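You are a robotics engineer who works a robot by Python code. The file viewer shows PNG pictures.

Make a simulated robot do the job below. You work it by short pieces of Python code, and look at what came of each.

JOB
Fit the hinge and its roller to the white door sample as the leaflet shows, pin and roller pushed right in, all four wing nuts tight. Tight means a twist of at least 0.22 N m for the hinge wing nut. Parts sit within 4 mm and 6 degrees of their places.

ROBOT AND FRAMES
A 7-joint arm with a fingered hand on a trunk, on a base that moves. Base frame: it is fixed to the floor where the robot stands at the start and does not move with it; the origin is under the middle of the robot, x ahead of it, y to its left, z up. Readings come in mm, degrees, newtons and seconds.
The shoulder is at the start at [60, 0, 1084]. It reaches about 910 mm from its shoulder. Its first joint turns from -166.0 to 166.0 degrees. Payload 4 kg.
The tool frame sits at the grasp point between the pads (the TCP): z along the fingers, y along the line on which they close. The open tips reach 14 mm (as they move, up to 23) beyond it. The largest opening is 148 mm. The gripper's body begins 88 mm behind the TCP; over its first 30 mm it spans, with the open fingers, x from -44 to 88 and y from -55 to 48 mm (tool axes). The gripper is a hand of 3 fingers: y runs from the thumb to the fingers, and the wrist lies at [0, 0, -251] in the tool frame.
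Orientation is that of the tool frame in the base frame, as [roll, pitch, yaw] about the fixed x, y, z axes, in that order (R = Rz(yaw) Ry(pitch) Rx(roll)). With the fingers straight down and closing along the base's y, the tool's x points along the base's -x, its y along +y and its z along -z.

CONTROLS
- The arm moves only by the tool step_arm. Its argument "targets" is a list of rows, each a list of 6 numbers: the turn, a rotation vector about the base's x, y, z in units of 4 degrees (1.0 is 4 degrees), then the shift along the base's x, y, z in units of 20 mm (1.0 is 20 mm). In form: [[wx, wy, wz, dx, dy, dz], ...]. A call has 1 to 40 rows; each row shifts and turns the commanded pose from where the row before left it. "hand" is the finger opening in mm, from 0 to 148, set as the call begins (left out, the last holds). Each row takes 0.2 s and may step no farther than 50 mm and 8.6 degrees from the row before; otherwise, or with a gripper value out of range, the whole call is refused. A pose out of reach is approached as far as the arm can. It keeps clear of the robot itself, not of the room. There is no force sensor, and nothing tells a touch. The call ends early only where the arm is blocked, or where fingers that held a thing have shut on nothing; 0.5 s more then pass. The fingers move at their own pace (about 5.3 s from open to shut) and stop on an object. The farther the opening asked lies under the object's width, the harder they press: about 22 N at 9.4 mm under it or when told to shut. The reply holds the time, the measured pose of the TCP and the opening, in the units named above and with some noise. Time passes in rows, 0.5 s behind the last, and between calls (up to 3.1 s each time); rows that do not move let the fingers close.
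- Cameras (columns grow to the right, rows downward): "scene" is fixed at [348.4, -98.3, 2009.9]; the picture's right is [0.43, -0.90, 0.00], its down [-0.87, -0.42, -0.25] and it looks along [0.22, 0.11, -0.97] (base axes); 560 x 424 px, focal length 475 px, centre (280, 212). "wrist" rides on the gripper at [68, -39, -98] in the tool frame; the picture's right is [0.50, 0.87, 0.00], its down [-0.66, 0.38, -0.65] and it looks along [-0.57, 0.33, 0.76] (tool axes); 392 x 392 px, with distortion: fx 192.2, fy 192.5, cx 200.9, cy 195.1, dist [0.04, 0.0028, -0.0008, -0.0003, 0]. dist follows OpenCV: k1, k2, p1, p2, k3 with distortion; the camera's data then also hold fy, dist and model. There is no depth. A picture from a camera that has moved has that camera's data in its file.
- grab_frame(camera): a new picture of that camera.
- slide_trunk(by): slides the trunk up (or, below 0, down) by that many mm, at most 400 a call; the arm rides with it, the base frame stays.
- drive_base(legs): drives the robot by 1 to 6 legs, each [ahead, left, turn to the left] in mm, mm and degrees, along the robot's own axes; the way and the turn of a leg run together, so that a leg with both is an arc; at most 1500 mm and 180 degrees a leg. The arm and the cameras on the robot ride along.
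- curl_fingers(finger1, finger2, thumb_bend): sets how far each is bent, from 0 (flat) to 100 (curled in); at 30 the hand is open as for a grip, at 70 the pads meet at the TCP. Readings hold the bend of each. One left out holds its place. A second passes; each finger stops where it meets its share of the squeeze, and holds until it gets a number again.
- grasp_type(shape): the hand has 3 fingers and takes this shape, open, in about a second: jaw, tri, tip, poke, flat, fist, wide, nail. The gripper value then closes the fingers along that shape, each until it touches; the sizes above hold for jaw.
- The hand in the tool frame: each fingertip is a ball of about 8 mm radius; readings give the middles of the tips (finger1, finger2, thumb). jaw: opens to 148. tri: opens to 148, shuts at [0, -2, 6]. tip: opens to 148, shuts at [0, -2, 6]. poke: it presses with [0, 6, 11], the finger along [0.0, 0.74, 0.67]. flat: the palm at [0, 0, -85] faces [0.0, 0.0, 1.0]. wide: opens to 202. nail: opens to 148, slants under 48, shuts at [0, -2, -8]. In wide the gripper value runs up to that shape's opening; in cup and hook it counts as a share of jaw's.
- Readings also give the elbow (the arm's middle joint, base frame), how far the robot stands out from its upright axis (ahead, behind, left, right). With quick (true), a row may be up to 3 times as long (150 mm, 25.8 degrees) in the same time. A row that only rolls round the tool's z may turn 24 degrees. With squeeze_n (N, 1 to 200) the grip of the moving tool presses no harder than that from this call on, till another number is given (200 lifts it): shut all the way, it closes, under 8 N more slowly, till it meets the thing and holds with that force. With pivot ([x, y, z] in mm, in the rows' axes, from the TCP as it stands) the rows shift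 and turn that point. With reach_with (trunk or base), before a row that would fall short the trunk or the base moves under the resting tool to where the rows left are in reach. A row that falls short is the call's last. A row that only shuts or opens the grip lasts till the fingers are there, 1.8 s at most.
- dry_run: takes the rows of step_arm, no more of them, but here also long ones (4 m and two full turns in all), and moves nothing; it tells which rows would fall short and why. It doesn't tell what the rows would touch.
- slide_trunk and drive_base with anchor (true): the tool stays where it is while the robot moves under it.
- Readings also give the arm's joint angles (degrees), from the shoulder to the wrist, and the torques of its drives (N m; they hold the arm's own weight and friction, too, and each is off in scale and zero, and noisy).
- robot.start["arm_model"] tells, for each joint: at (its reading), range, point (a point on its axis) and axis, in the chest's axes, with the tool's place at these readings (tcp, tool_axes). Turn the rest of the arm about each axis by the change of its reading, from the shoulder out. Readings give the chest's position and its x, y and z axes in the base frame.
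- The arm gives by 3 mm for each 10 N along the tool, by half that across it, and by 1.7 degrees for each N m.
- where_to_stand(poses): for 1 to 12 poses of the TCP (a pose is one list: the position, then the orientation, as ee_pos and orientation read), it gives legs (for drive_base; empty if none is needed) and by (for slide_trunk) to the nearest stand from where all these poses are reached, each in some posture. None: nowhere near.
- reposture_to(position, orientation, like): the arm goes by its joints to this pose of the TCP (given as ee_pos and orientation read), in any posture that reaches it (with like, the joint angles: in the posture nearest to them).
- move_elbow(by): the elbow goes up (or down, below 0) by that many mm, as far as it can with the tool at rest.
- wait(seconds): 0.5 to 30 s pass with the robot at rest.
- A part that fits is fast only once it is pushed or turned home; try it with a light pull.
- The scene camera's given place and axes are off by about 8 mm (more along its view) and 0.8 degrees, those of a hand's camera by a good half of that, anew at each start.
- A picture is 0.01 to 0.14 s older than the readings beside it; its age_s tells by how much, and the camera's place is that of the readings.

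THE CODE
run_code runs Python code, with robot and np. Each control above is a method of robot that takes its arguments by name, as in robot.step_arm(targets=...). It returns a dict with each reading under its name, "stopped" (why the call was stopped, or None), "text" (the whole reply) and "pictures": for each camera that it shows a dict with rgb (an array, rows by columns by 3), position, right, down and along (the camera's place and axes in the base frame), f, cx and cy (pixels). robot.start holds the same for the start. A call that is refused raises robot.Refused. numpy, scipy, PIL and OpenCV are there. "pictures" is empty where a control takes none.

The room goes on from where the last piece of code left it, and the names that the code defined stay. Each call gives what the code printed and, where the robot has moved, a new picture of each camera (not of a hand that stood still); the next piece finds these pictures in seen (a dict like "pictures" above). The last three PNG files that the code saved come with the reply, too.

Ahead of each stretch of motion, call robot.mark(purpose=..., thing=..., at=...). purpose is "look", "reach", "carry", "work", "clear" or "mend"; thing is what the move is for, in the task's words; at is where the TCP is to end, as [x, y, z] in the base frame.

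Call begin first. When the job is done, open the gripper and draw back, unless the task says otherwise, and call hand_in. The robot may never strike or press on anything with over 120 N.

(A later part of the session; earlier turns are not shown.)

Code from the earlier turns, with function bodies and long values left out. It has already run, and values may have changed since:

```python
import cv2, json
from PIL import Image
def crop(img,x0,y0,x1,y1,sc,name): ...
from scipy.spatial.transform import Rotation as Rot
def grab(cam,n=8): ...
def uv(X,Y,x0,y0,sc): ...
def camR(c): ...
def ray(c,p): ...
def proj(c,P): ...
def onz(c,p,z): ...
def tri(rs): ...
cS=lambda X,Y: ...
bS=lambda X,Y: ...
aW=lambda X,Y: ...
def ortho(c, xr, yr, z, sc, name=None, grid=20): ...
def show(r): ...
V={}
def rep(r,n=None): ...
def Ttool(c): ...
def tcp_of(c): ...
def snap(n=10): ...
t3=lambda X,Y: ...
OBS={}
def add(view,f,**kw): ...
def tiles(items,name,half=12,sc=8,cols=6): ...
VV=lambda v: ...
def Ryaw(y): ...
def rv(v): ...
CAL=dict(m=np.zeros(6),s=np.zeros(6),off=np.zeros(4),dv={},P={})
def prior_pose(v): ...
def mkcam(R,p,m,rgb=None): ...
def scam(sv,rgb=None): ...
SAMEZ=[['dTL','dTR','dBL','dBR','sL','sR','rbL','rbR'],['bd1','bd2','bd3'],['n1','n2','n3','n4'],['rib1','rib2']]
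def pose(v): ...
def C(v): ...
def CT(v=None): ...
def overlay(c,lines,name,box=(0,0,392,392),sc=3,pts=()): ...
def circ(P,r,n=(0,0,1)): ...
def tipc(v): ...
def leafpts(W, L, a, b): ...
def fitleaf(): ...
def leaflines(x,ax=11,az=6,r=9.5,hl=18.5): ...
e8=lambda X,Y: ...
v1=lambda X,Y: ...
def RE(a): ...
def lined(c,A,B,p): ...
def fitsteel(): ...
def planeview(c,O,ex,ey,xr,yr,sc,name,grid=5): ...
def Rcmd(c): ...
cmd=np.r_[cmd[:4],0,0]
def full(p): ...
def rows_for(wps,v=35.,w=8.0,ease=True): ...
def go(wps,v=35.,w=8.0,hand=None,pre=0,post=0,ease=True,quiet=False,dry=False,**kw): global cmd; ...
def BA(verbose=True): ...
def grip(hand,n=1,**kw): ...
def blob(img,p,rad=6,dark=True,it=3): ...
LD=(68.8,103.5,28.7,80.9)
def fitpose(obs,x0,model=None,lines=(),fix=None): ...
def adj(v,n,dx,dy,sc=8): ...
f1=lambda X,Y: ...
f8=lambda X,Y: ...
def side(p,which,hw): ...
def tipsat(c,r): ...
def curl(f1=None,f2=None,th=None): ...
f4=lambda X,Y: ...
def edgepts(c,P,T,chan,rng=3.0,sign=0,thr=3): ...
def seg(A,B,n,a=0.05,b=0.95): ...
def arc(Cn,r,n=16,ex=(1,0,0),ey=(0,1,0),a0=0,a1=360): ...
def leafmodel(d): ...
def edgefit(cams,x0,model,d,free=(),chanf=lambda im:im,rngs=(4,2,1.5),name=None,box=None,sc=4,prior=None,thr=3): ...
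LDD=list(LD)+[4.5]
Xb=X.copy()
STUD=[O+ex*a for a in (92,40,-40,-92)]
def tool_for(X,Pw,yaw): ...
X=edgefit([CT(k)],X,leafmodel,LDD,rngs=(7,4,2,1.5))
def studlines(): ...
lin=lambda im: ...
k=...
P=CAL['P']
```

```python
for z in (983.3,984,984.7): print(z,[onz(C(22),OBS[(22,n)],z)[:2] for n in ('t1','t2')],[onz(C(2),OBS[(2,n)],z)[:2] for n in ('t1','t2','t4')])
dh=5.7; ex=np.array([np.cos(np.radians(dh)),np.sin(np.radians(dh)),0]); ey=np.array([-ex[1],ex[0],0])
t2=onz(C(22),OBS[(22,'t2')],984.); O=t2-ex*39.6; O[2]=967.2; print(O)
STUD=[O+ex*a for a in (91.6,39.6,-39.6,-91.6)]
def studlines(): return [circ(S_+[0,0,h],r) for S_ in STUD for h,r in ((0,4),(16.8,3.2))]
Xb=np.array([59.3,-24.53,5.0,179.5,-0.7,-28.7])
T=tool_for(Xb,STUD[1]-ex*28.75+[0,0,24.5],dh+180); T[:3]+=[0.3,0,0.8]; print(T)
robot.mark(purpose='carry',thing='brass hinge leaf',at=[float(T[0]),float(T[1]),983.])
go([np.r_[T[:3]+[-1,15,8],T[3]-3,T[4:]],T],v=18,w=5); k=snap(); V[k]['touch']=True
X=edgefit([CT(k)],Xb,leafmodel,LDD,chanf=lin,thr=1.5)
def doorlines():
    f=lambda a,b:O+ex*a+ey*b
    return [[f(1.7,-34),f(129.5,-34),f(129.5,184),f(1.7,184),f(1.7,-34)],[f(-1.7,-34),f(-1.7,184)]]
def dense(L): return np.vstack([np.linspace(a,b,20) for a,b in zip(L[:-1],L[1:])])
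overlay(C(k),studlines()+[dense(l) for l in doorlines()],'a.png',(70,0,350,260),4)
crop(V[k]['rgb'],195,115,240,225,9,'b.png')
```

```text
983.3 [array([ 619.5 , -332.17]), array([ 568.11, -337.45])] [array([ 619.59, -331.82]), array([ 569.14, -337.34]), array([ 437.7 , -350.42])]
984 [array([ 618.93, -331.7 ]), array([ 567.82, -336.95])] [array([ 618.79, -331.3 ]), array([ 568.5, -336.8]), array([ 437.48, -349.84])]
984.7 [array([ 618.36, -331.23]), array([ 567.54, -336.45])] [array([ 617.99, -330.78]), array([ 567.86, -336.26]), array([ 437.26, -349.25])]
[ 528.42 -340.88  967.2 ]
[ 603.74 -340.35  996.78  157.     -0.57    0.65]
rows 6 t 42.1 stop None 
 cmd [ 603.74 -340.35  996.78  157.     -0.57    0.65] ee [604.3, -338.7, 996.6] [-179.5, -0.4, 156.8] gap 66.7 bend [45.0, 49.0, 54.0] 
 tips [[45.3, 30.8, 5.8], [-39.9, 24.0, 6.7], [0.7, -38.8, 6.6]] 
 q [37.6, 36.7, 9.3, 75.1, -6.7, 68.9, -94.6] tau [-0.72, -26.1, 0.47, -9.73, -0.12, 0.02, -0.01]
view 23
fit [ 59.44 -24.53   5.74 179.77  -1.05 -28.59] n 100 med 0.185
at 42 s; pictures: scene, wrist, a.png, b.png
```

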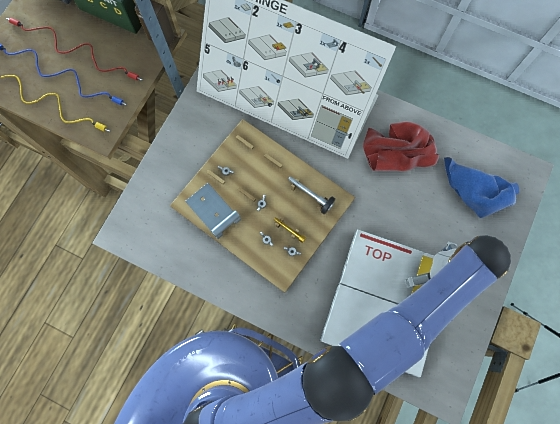

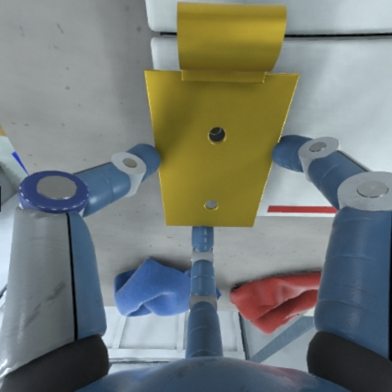

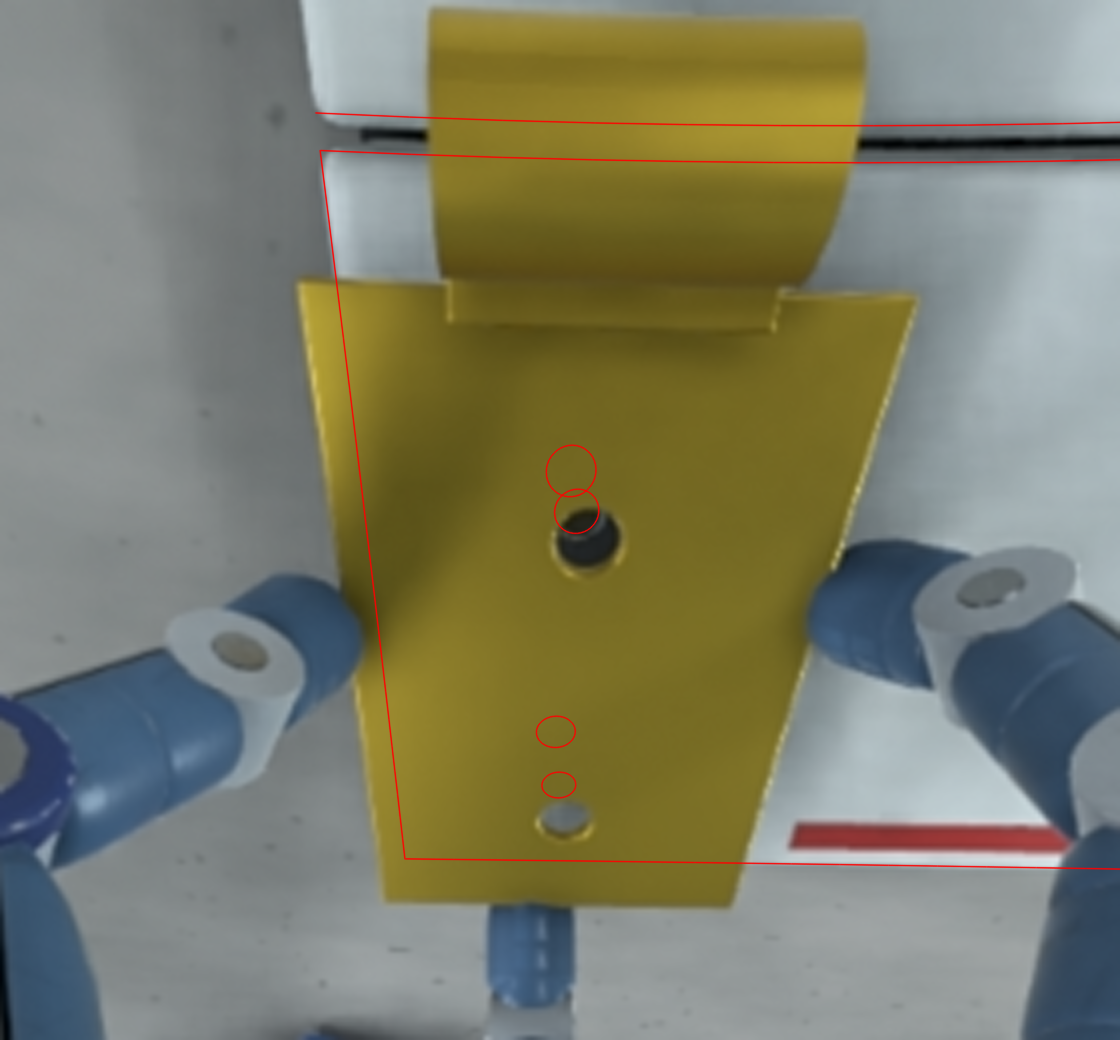

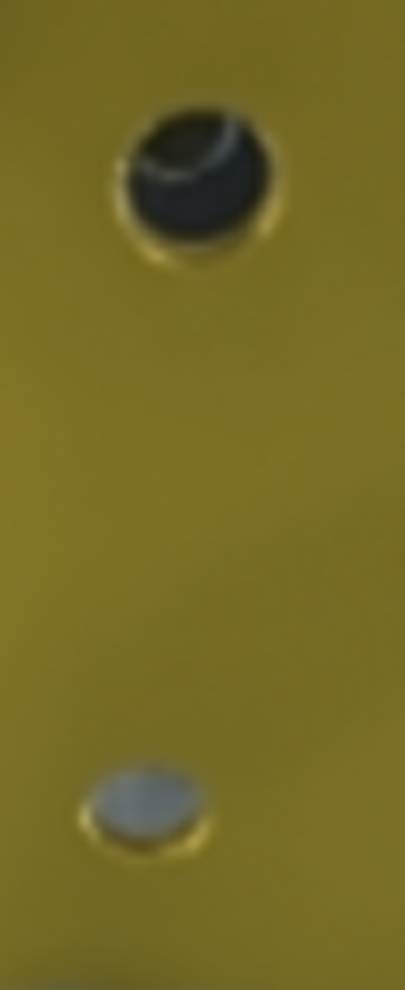

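```python
Rt,pt=pose(23)
for XX in (X,Xb):
  Rw=Rt@RE(XX[3:6]); pw=pt+Rt@XX[:3]; print(Rot.from_matrix(Rw).as_euler('xyz',degrees=True))
  for n,S_ in (('bh1',STUD[1]),('bh2',STUD[0])):
    d=pw+Rw@leafpts(*LD)[n]-S_; print(n,d@ex,d@ey,d[2])
d=onz(C(23),[214.3,127.6],984)-STUD[1]; print(d@ex,d@ey)
a=planeview(C(23),O,-ey,ex,(-120,50),(-20,140),6,None,10); b=planeview(C(22),O,-ey,ex,(-120,50),(-20,140),6,None,10)
Image.fromarray(a).save('a.png');Image.fromarray(b).save('b.png')
```

```text
[   0.09    0.48 -174.63]
bh1 0.5399871826260583 0.9273413996381557 25.811789839498147
bh2 0.7373045371213404 0.6239357821447852 26.245386455477956
[  -0.18    0.12 -174.52]
bh1 0.6671060320477633 0.920878159279401 26.376151931148797
bh2 0.8665975182175214 0.7189208096965053 26.48706547518384
0.09119211558880877 0.3697896879550657
at 42 s; pictures: a.png, b.png
```

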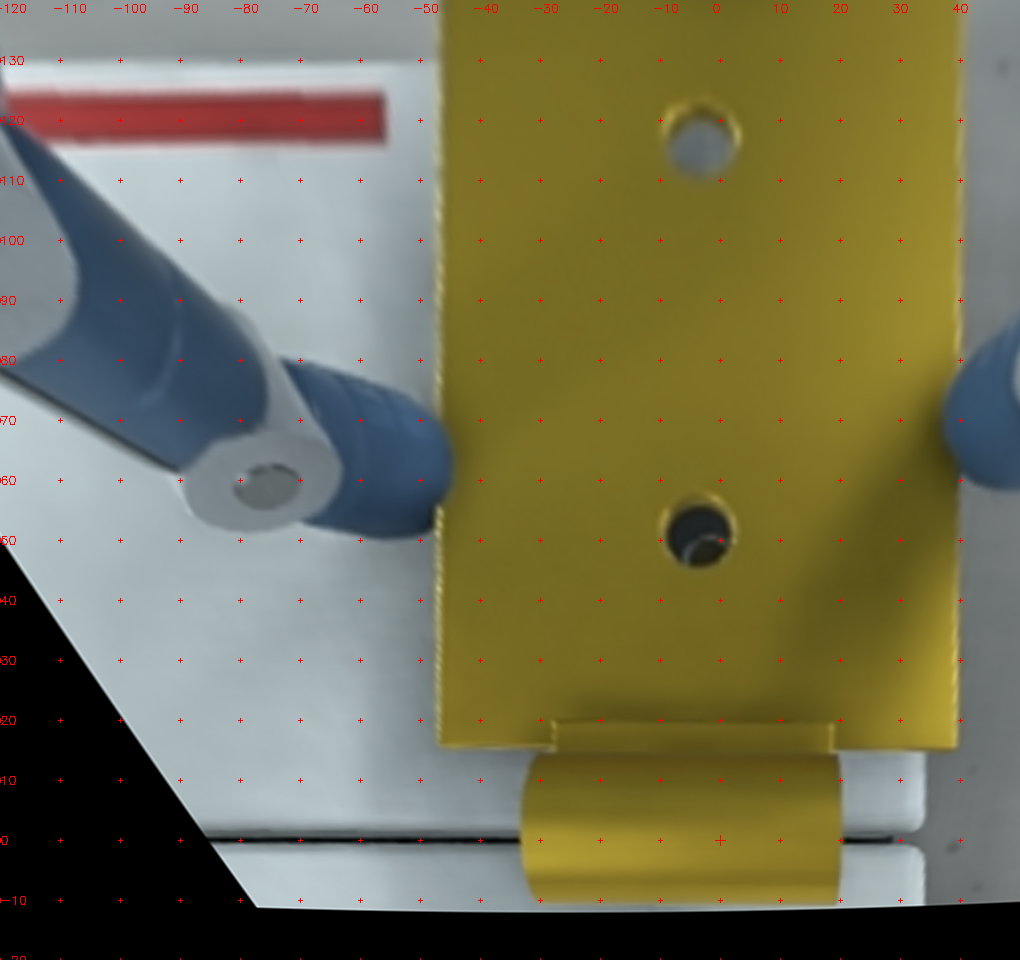

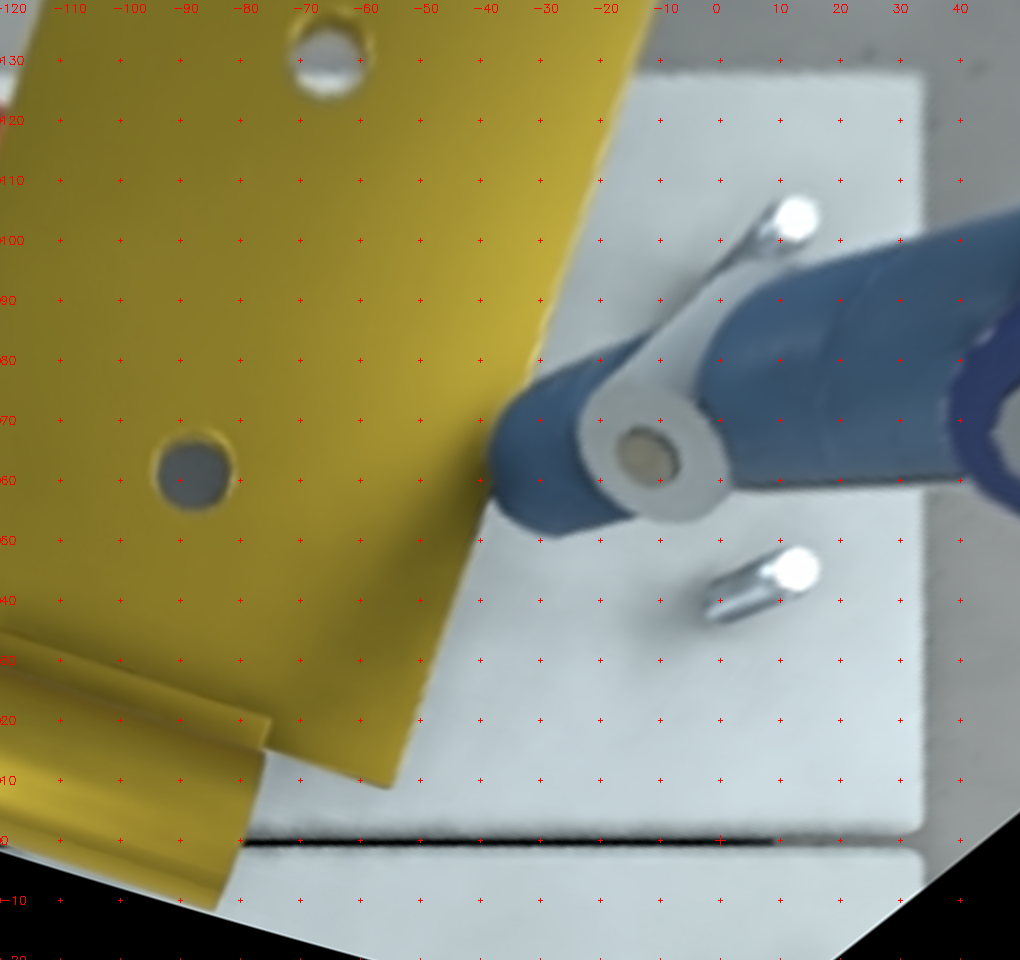

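```python
T=cmd+np.r_[-0.4*ex-0.5*ey,0.2,0,0]
go([np.r_[T[:2],993.5,T[3:]],np.r_[T[:2],986.5,T[3:]]],v=4); k=snap(); V[k]['touch']=True
X=edgefit([CT(k)],Xb,leafmodel,LDD,chanf=lin,thr=1.5)
overlay(C(k),[],'a.png',(70,0,350,260),4)
```

```text
rows 4 t 43.1 stop None 
 cmd [ 603.39 -340.89  986.5   157.2    -0.57    0.65] ee [601.1, -340.3, 985.6] [-179.4, -0.1, 157.3] gap 66.7 bend [45.0, 49.0, 54.0] 
 tips [[45.3, 30.8, 5.8], [-39.9, 24.0, 6.7], [0.7, -38.8, 6.6]] 
 q [37.7, 37.1, 9.4, 76.5, -6.8, 67.0, -94.9] tau [-0.25, -26.21, 0.89, -9.84, 0.02, 0.02, -0.03]
view 24
fit [ 59.38 -24.68   6.   179.27  -1.27 -28.55] n 86 med 0.185
at 43 s; pictures: scene, wrist, a.png
```

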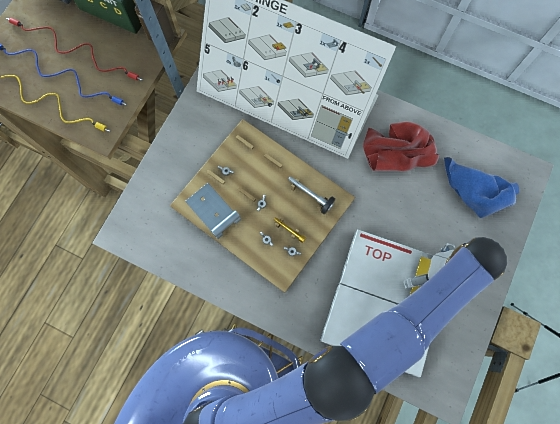

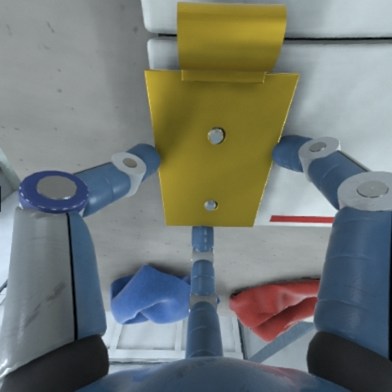

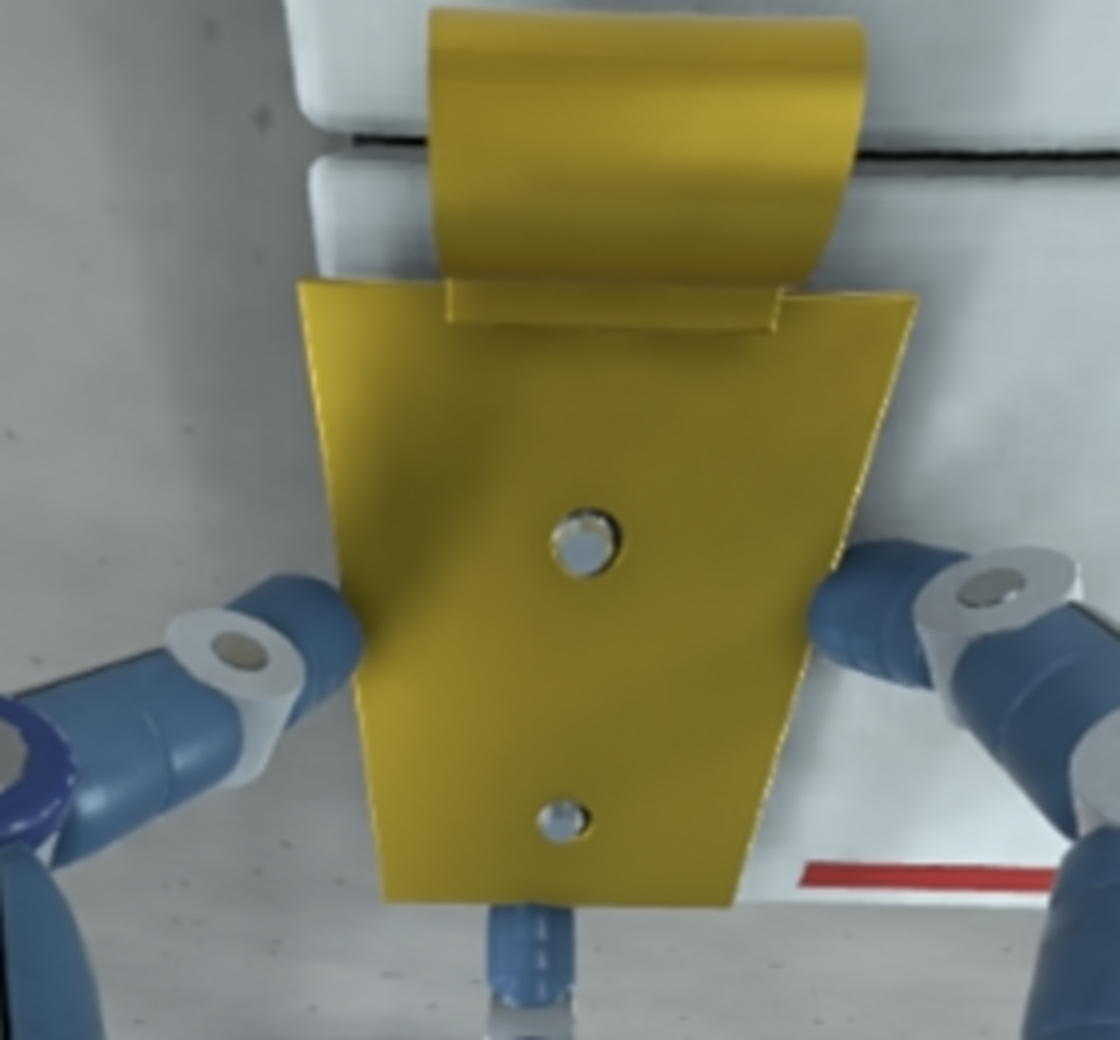

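```python
go(cmd+np.r_[-0.3*ey+[0,0,-4],0,0,0],v=4)
robot.mark(purpose='clear',thing='brass hinge leaf',at=[600,-330,1020])
grip(90); k=snap(); V[k]['touch']=True
overlay(C(k),[],'a.png',(70,0,350,260),4)
```

```text
rows 2 t 43.8 stop None 
 cmd [ 603.42 -341.19  982.5   157.2    -0.57    0.65] ee [603.5, -340.8, 983.1] [-179.4, 0.0, 157.3] gap 66.7 bend [45.0, 49.0, 54.0] 
 tips [[45.3, 30.8, 5.8], [-39.9, 24.0, 6.7], [0.7, -38.8, 6.6]] 
 q [37.8, 37.3, 9.3, 76.9, -6.8, 66.4, -95.0] tau [0.37, -23.8, 0.81, -9.58, -0.04, 0.04, -0.07]
rows 1 t 45.3 stop None 
 cmd [ 603.42 -341.19  982.5   157.2    -0.57    0.65] ee [603.6, -340.8, 982.7] [-179.3, -0.2, 157.3] gap 96.3 bend [44.0, 45.0, 44.0] 
 tips [[49.0, 27.6, 5.3], [-47.1, 26.9, 6.1], [0.2, -52.7, 6.0]] 
 q [37.7, 37.4, 9.3, 76.6, -6.9, 66.7, -94.9] tau [-0.08, -23.8, 0.76, -9.09, -0.02, 0.04, -0.03]
view 25
at 45 s; pictures: scene, wrist, a.png
```

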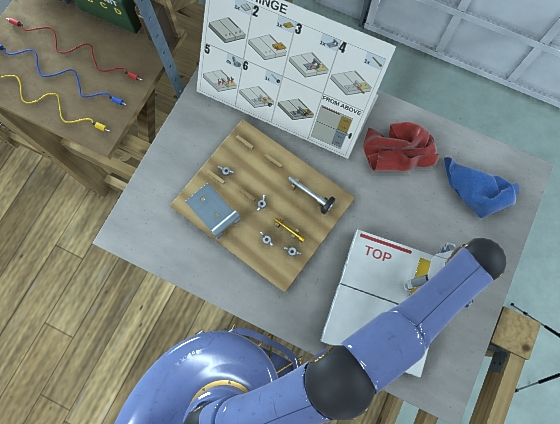

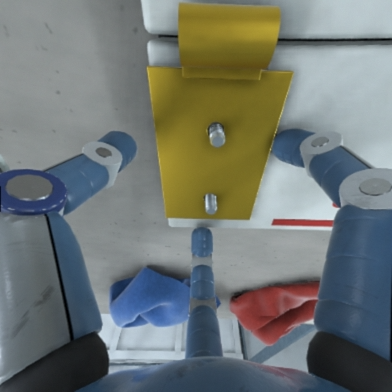

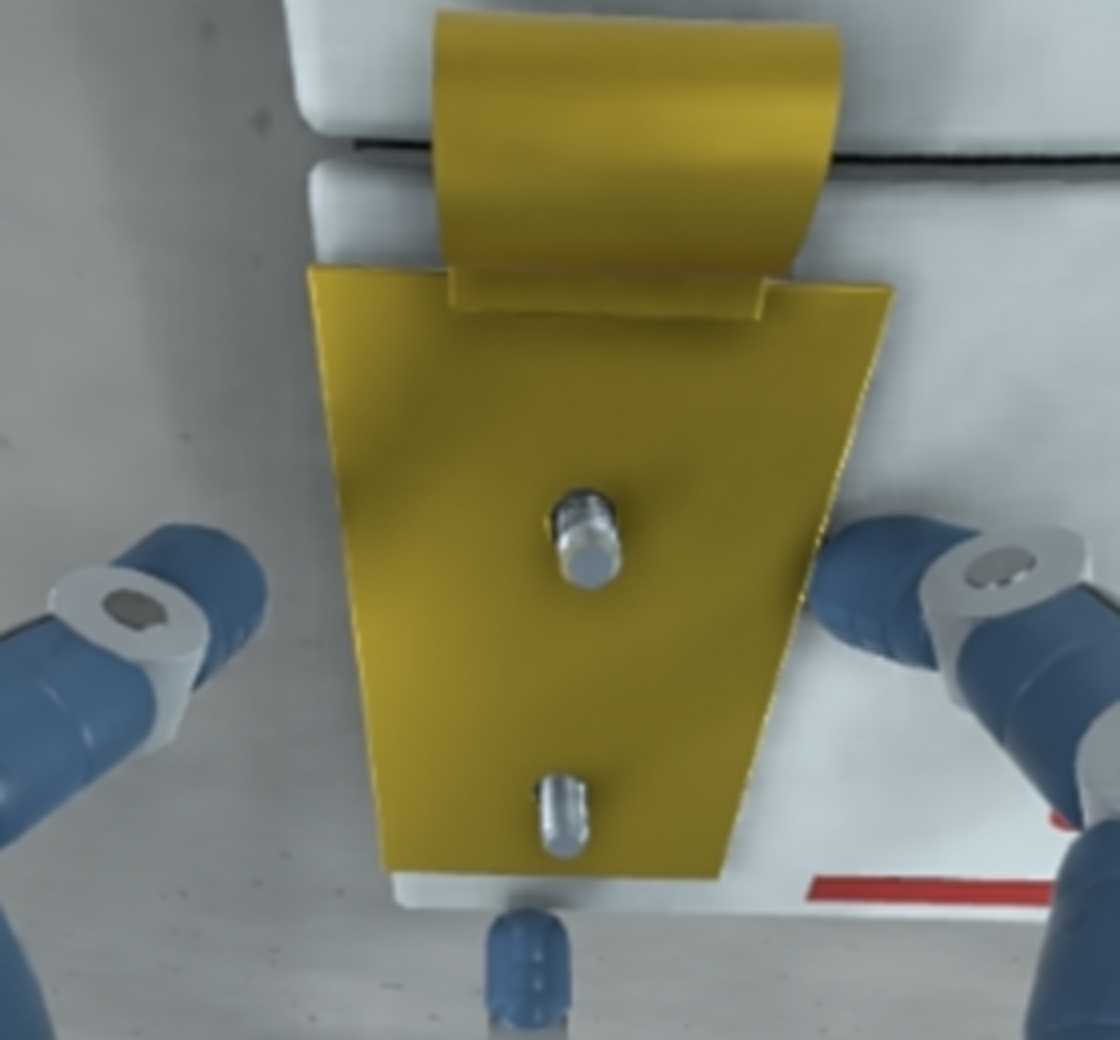

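```python
BW=edgefit([C(25)],np.r_[STUD[1]-ex*28.75+[0,0,4.2],0,0,dh+180],leafmodel,LDD,chanf=lin,thr=1.5,rngs=(6,3,1.5))
SL=np.array([526.4,139.3,939.8,0,0,-113.05])
def pitched(Pw,heading,pitch):
    # thumb toward heading+180, wrist leaning toward heading by pitch
    h=np.radians(heading); return np.r_[Pw,heading+90,pitch*np.array([-np.sin(h),np.cos(h)])]
RS=RE(SL[3:6]); GS=pitched(SL[:3]+RS@[10.8,0,33.8],SL[5],24); Rg=Rcmd(GS); print(GS,'\n',RS.T@Rg)
pre=GS.copy(); pre[:3]+=Rg@[0,7,-32]
robot.mark(purpose='reach',thing='steel hinge leaf',at=[float(a) for a in GS[:3]])
wps=[[600,-335,1012,153,0,0],[560,-120,1045,65,pre[4]/2,pre[5]/2],np.r_[pre[:3]+Rg@[0,6,-18],pre[3]+8,pre[4:]],pre]
go(wps,dry=True)
```

```text
fit [ 538.95 -340.86  971.24   -0.09   -0.05  185.41] n 90 med 0.168
[522.17 129.36 973.6  -23.05  22.08  -9.4 ] 
 [[-0.    0.91 -0.41]
 [ 1.    0.   -0.  ]
 [ 0.   -0.41 -0.91]]
29 every row is in reach
fingertips at the last pose, as now bent (base frame): [[549.0, 72.0, 983.0], [462.0, 110.0, 984.0], [534.0, 158.0, 1016.0]]
at 45 s; pictures: scene, wrist
```

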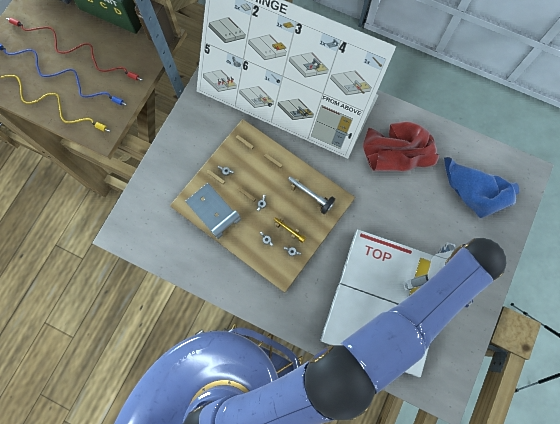

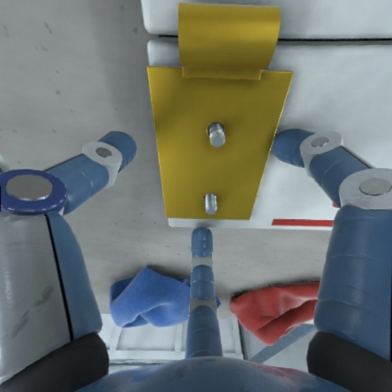

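```python
wps[0]=[602,-338,1012,155,0,0]
go(wps,hand=46); k=snap()
def steellines(x):
    R=RE(x[3:6]); L=leaflines(np.r_[x[:6],LD],11.3,7.2,9.3,34.4)
    return L+[x[:3]+l@R.T for l in [circ([11.3,y,36.8],r,[0,1,0]) for y in(34.4,-34.4) for r in (9.3,6)]]
overlay(C(k),steellines(SL),'a.png')
```

```text
rows 31 t 52.0 stop None 
 cmd [514.57 111.5  999.99 -23.05  22.08  -9.4 ] ee [515.7, 111.8, 999.9] [-156.0, 0.3, -23.1] gap 46.5 bend [57.0, 58.0, 58.0] 
 tips [[26.7, 15.6, 5.6], [-26.2, 16.1, 4.2], [-0.1, -30.8, 5.8]] 
 q [-2.0, 6.1, 10.3, 125.2, 30.2, 38.8, 103.0] tau [0.0, -13.35, 0.23, -7.89, 0.52, -0.12, -0.04]
view 26
at 52 s; pictures: scene, wrist, a.png
```

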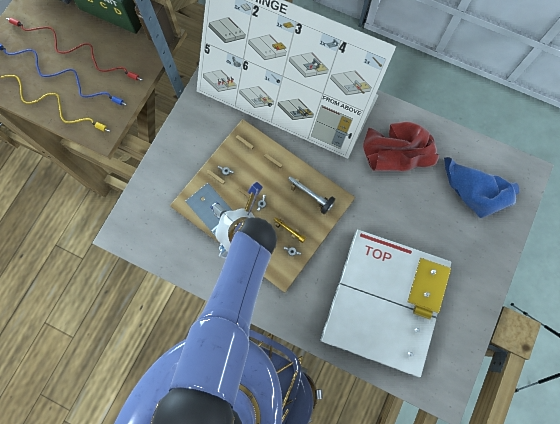

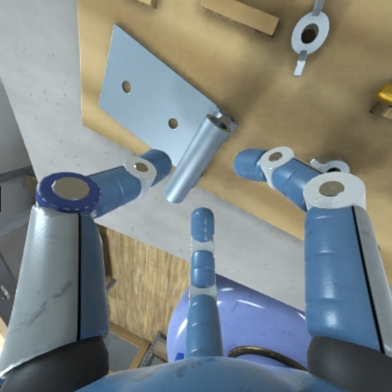

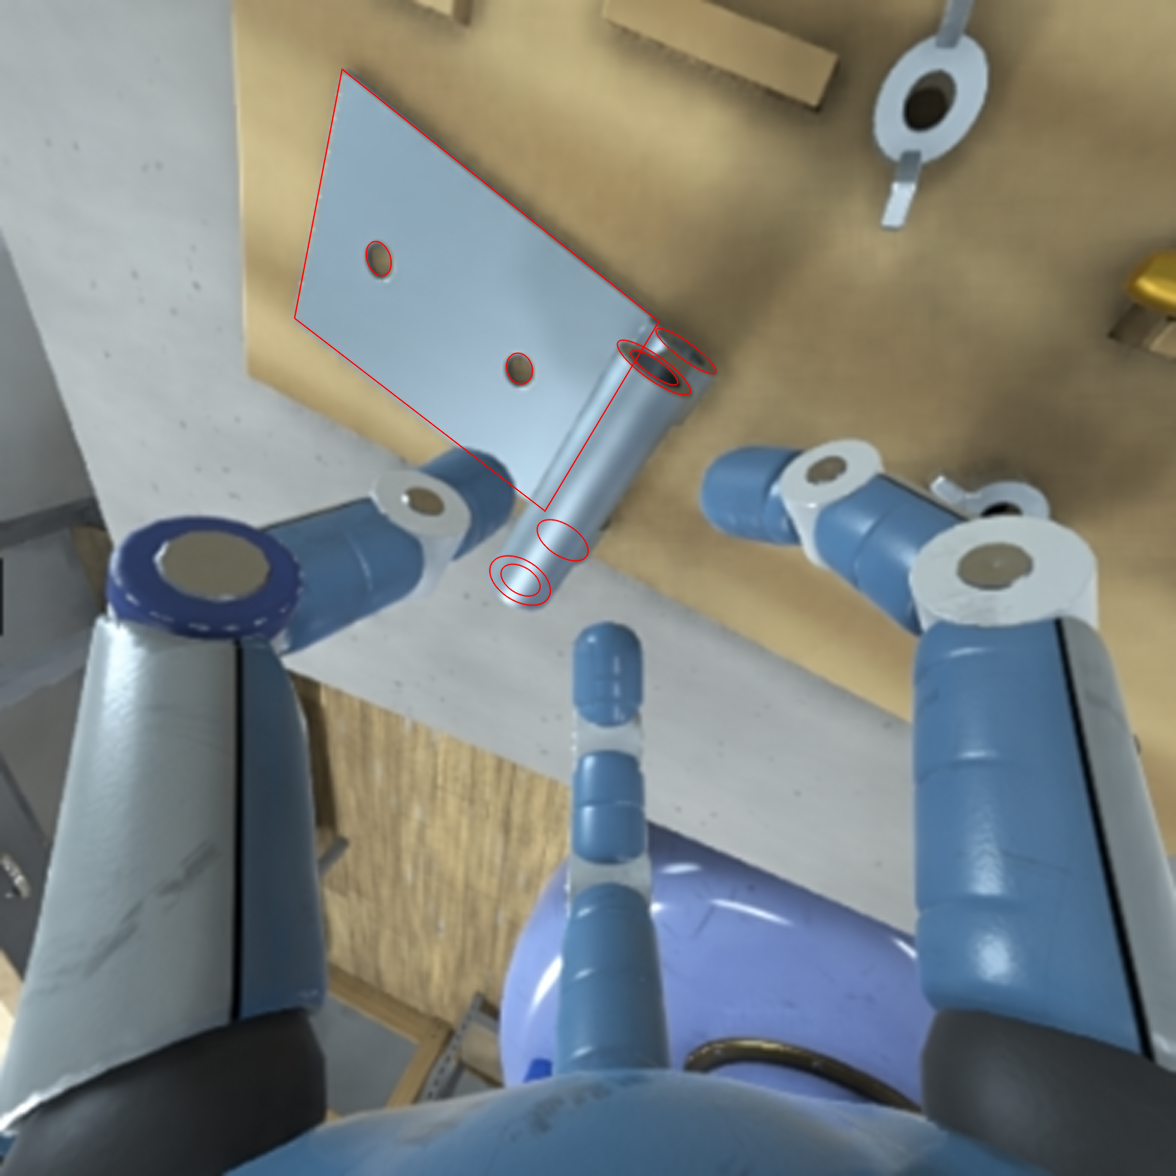

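```python
add(26,t3,sc1=(342,71),sc2=(295,320),sh2=(379,260),sh1=(520,370),n3=(930,101),bd3=(247,371),rib1=(817,107),rib2=(838,61))
BA(('n','sh'))
def steelmodel(d):
    W,L,a,b,rh=d
    S_=[seg([-25,-W/2,0],[-L,-W/2,0],20),seg([-L,-W/2,0],[-L,W/2,0],16),seg([-L,W/2,0],[-4,W/2,0],24),arc([-a,0,0],rh),arc([-b,0,0],rh)]
    return np.vstack([s_[0] for s_ in S_]),np.vstack([s_[1] for s_ in S_])
SW=edgefit([C(26)],SL,steelmodel,LDD,chanf=lin,thr=1.5,prior=[(2,939.6,0.2),(3,0,.05),(4,0,.05)])
RS=RE([0,0,SW[5]]); GS=pitched(SW[:3]+RS@[10.8,0,33.8],SW[5],24)-CAL['off']; Rg=Rcmd(GS)
go([np.r_[GS[:3]+Rg@[0,6,-4],GS[3:]],GS],v=9,squeeze_n=13); k=snap(); crop(V[k]['rgb'],70,10,330,260,4,'a.png')
curl(th=74); k=snap(); V[k]['touch']=True; crop(V[k]['rgb'],70,10,330,260,4,'b.png')
```

```text
mount [-0.23 -1.91  2.67 -0.4   0.21 -0.07 -0.2 ] +- [0.36 0.36 0.91 0.08 0.08 0.09 0.22] 
scene [-0.49  2.03  5.11  0.68 -0.51 -0.34] off [ 0.31  0.05 -0.06 -0.07]
0 rms 0.39 [ 0.12  0.95  0.5   0.09 -0.02 -0.04] {'dBL': array([0.56, 1.25])}
1 rms 0.26 [ 0.47  0.47  0.22  0.07 -0.02  0.01] {}
2 rms 0.38 [ 0.07 -0.15 -0.5   0.01 -0.06 -0.04] {'bd2': array([-0.93, -0.35])}
3 rms 0.38 [ 0.13 -0.8  -0.18  0.06  0.06  0.11] {}
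4 rms 0.20 [-0.12 -0.01  0.43  0.05  0.03 -0.05] {}
5 rms 0.21 [ 0.01 -0.15  0.51  0.06 -0.06 -0.03] {}
6 rms 0.21 [-0.16 -0.26  0.46 -0.03 -0.08  0.07] {}
8 rms 0.10 [-0.05  0.08 -0.17  0.01 -0.    0.02] {}
9 rms 0.36 [ 0.09 -0.23 -0.64  0.03  0.01 -0.04] {}
22 rms 0.09 [-0.15  0.14 -0.37  0.    0.02  0.02] {}
26 rms 0.22 [-0.43 -0.01 -0.31 -0.04 -0.05 -0.02] {}
S rms 0.31 None {}
n1 [532.88 -32.41 948.98] [0.45 0.48 1.02]
n2 [532.67  32.06 948.83] [0.44 0.46 1.01]
n3 [604.55  79.77 948.93] [0.38 0.37 0.97]
n4 [641.44 192.43 948.9 ] [0.57 0.41 1.01]
sh1 [537.65 165.72 939.54] [0.54 0.47 1.  ]
sh2 [558.2  213.6  939.56] [0.55 0.48 1.  ]
fit [ 526.46  139.31  939.74   -0.01    0.01 -113.22] n 93 med 0.166
rows 5 t 53.4 stop None 
 cmd [521.89 129.33 973.6  -23.15  22.06  -9.46] ee [520.5, 130.1, 973.9] [-156.2, 0.2, -23.1] gap 46.6 bend [57.0, 58.0, 58.0] 
 tips [[27.0, 16.7, 6.3], [-26.2, 16.1, 4.2], [-0.1, -30.8, 5.8]] 
 q [-4.0, 10.4, 11.4, 125.3, 31.3, 33.4, 103.3] tau [-1.8, -12.82, 1.29, -8.25, 0.61, -0.14, -0.02]
view 27
rows None t 54.6 stop None 
 cmd [521.89 129.33 973.6  -23.15  22.06  -9.46] ee [521.5, 130.2, 974.3] [-156.2, 0.1, -23.1] gap 24.7 bend [57.0, 57.0, 69.0] 
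 tips [[26.7, 19.3, 6.4], [-25.9, 16.4, 6.5], [0.0, -9.9, 5.7]] 
 q [-4.1, 10.4, 11.4, 125.3, 31.2, 33.4, 103.4] tau [-0.58, -11.9, 0.48, -6.94, 0.37, -0.07, -0.08]
view 28
at 55 s; pictures: scene, wrist, a.png, b.png
```

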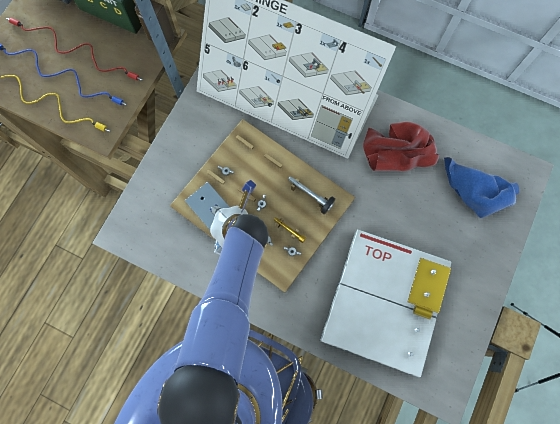

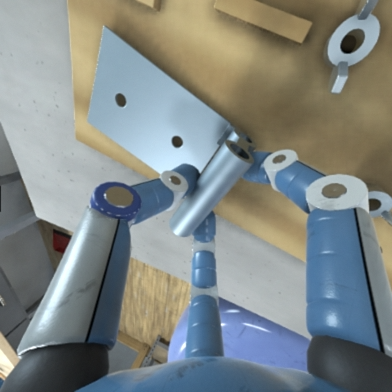

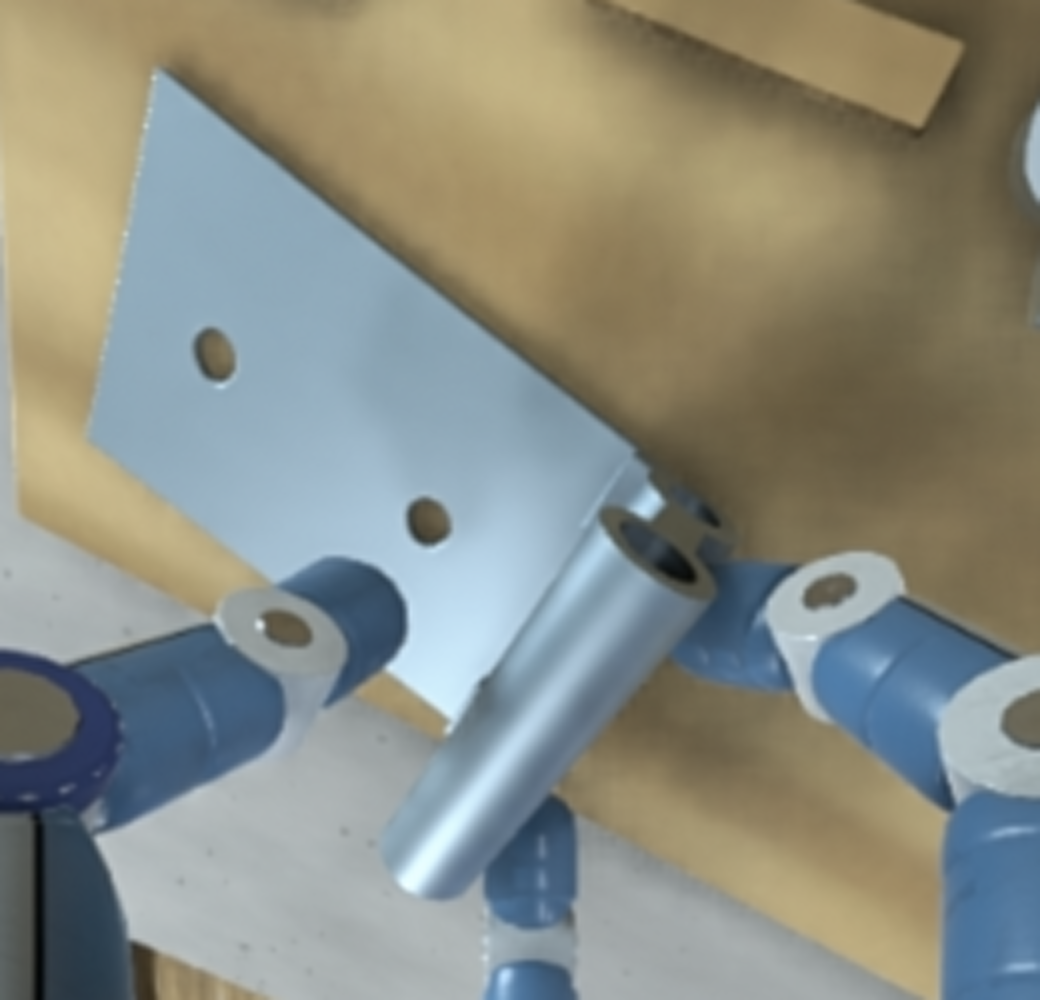

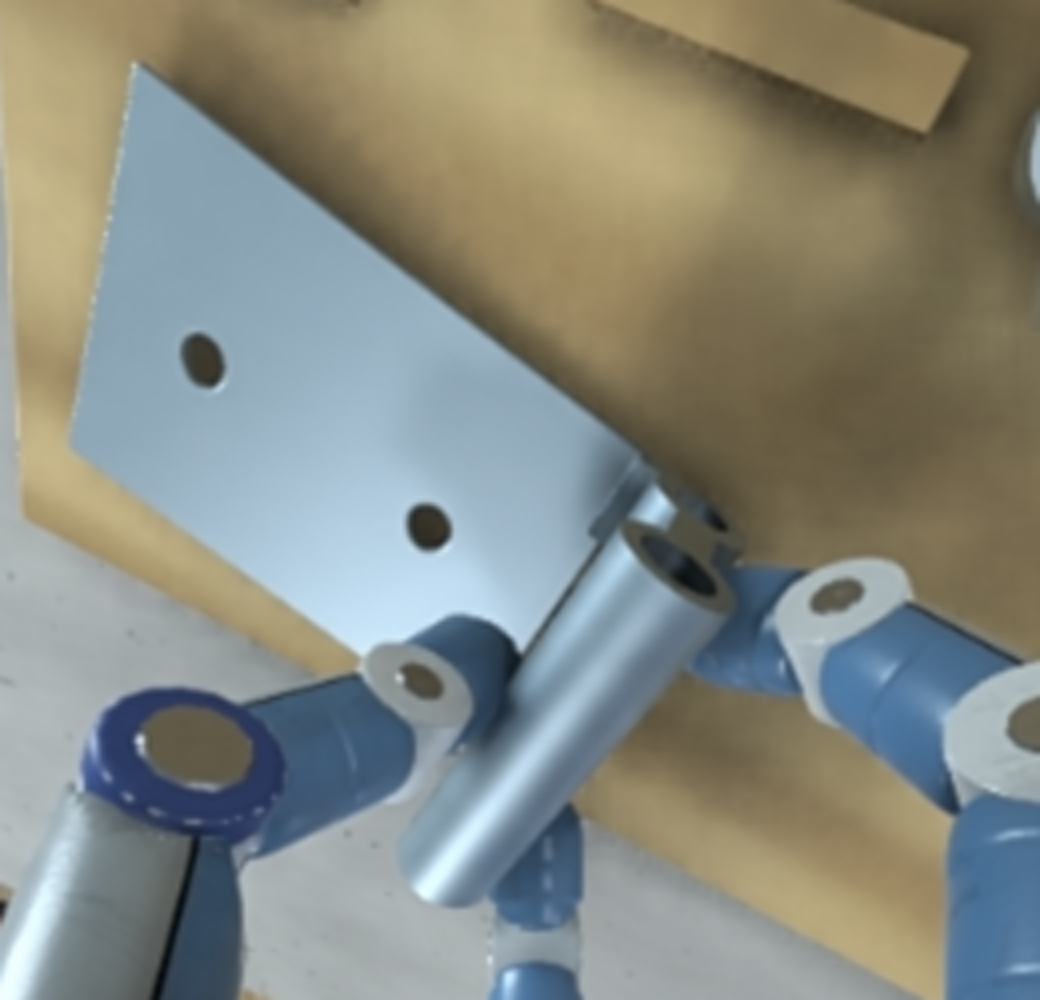

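```python
def world2tool(xw,v):
    Rt,pt=pose(v); return np.r_[Rt.T@(xw[:3]-pt),Rot.from_matrix(Rt.T@RE(xw[3:6])).as_euler('xyz',degrees=True)]
def tool2world(x,v):
    Rt,pt=pose(v); return np.r_[pt+Rt@x[:3],Rot.from_matrix(Rt@RE(x[3:6])).as_euler('xyz',degrees=True)]
g4=lambda X,Y:uv(X,Y,70,10,4)
c=C(28); W28=fitpose([(c,'bc3',g4(135,62)),(c,'bc2',g4(69,447)),(c,'bh2',g4(203,361)),(c,'bh1',g4(429,527))],SW)
W28=edgefit([c],W28,steelmodel,LDD,chanf=lin,thr=1.5)
robot.mark(purpose='carry',thing='steel hinge leaf',at=[528,-341,1005])
go(cmd+[0,0,15,0,0,0],v=6); k=snap(); V[k]['touch']=True
Xs=edgefit([CT(k)],world2tool(W28,28),steelmodel,LDD,chanf=lin,thr=1.5,rngs=(8,5,3,1.5),name='a.png',box=(70,10,330,260)); print(tool2world(Xs,k))
```

```text
pose [ 527.69  137.79  942.15   -0.32    2.52 -112.81] +- [0.47 0.5  1.34 0.44 0.67 0.3 ] 
 res [ 0.    0.14  0.06 -0.02 -0.22 -0.27  0.17  0.12]
fit [ 527.09  138.39  940.77   -0.28    3.5  -113.32] n 92 med 0.097
rows 3 t 55.6 stop None 
 cmd [521.89 129.33 988.6  -23.15  22.06  -9.46] ee [520.3, 130.2, 988.4] [-156.2, 0.2, -23.0] gap 23.7 bend [56.0, 57.0, 70.0] 
 tips [[27.4, 18.8, 6.3], [-26.6, 17.6, 6.1], [0.1, -8.6, 6.0]] 
 q [-4.3, 8.9, 11.0, 124.2, 29.8, 36.0, 105.2] tau [0.19, -14.96, 0.52, -10.08, 0.77, -0.15, -0.06]
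view 29
fit [  1.53   6.47  35.31 180.11  21.52  90.24] n 92 med 0.099
[ 526.02  136.14  953.22   -0.18    2.26 -113.23]
at 56 s; pictures: scene, wrist, a.png
```

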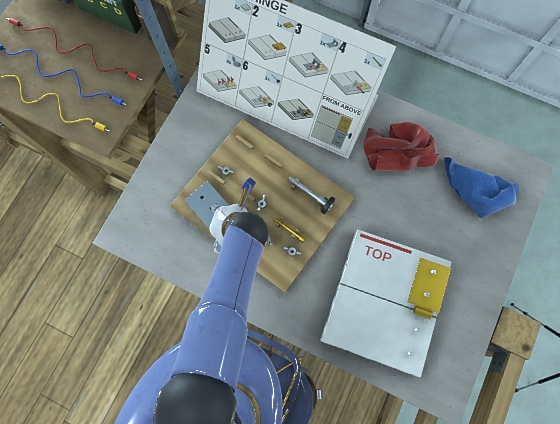

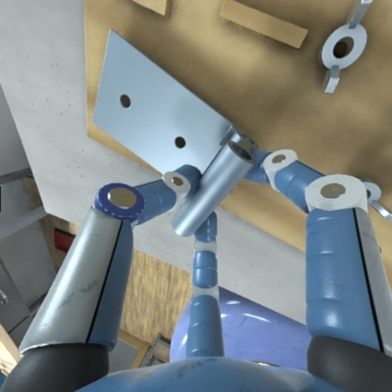

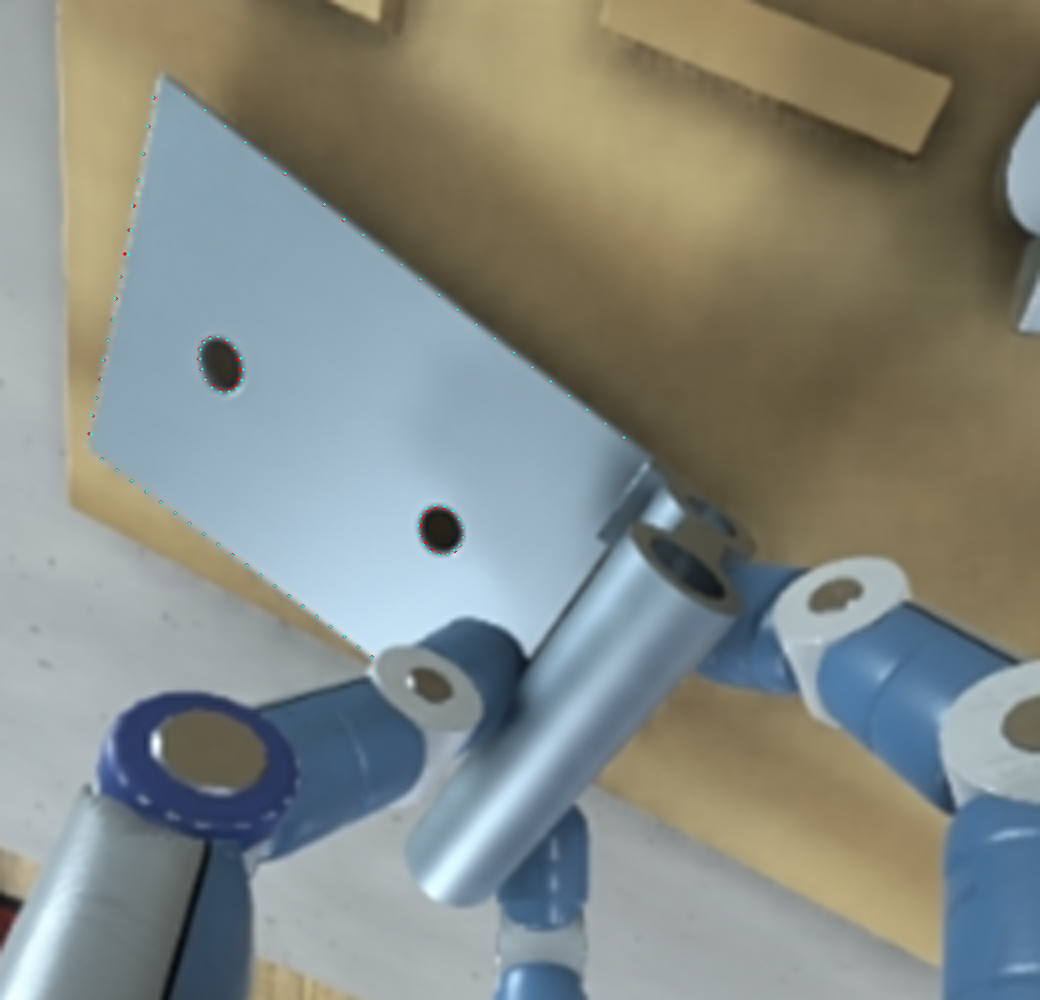

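```python
dh=5.65; ex=np.array([np.cos(np.radians(dh)),np.sin(np.radians(dh)),0]); ey=np.array([-ex[1],ex[0],0]); ez=np.array([0,0,1.])
O[2]=967.0; STUD=[O+ex*a for a in (91.6,39.6,-39.6,-91.6)]
im=overlay(CT(29),[],None)
cands=[tool_for(Xs,O+ex*a+ey*b+ez*h,dh+y) for a,b,h,y in [(-11,75,36,-10),(-5,70,34,0),(0,90,36,-15),(-11,60,32,-5),(-11,120,38,-25)]]
for i,c in enumerate(cands):
    cc=mkcam(Rcmd(c),np.array(c[:3]),CAL['m']); print(c)
    for j,p in enumerate(proj(cc,np.array(STUD)+[0,0,17])): cv2.putText(im,'+%d%d'%(i,j+1),(int(p[0]*3)-6,int(p[1]*3)+4),0,0.6,(255,0,0),2)
Image.fromarray(im).save('a.png')
```

```text
[ 516.89 -269.34 1038.23   85.87    1.53   21.46]
[ 523.6  -272.52 1036.23   95.87   -2.22   21.4 ]
[ 526.16 -253.92 1038.23   80.87    3.4    21.25]
[ 518.52 -283.67 1034.23   90.87   -0.34   21.52]
[ 511.71 -226.25 1040.23   70.87    7.03   20.34]
at 56 s; pictures: a.png
```

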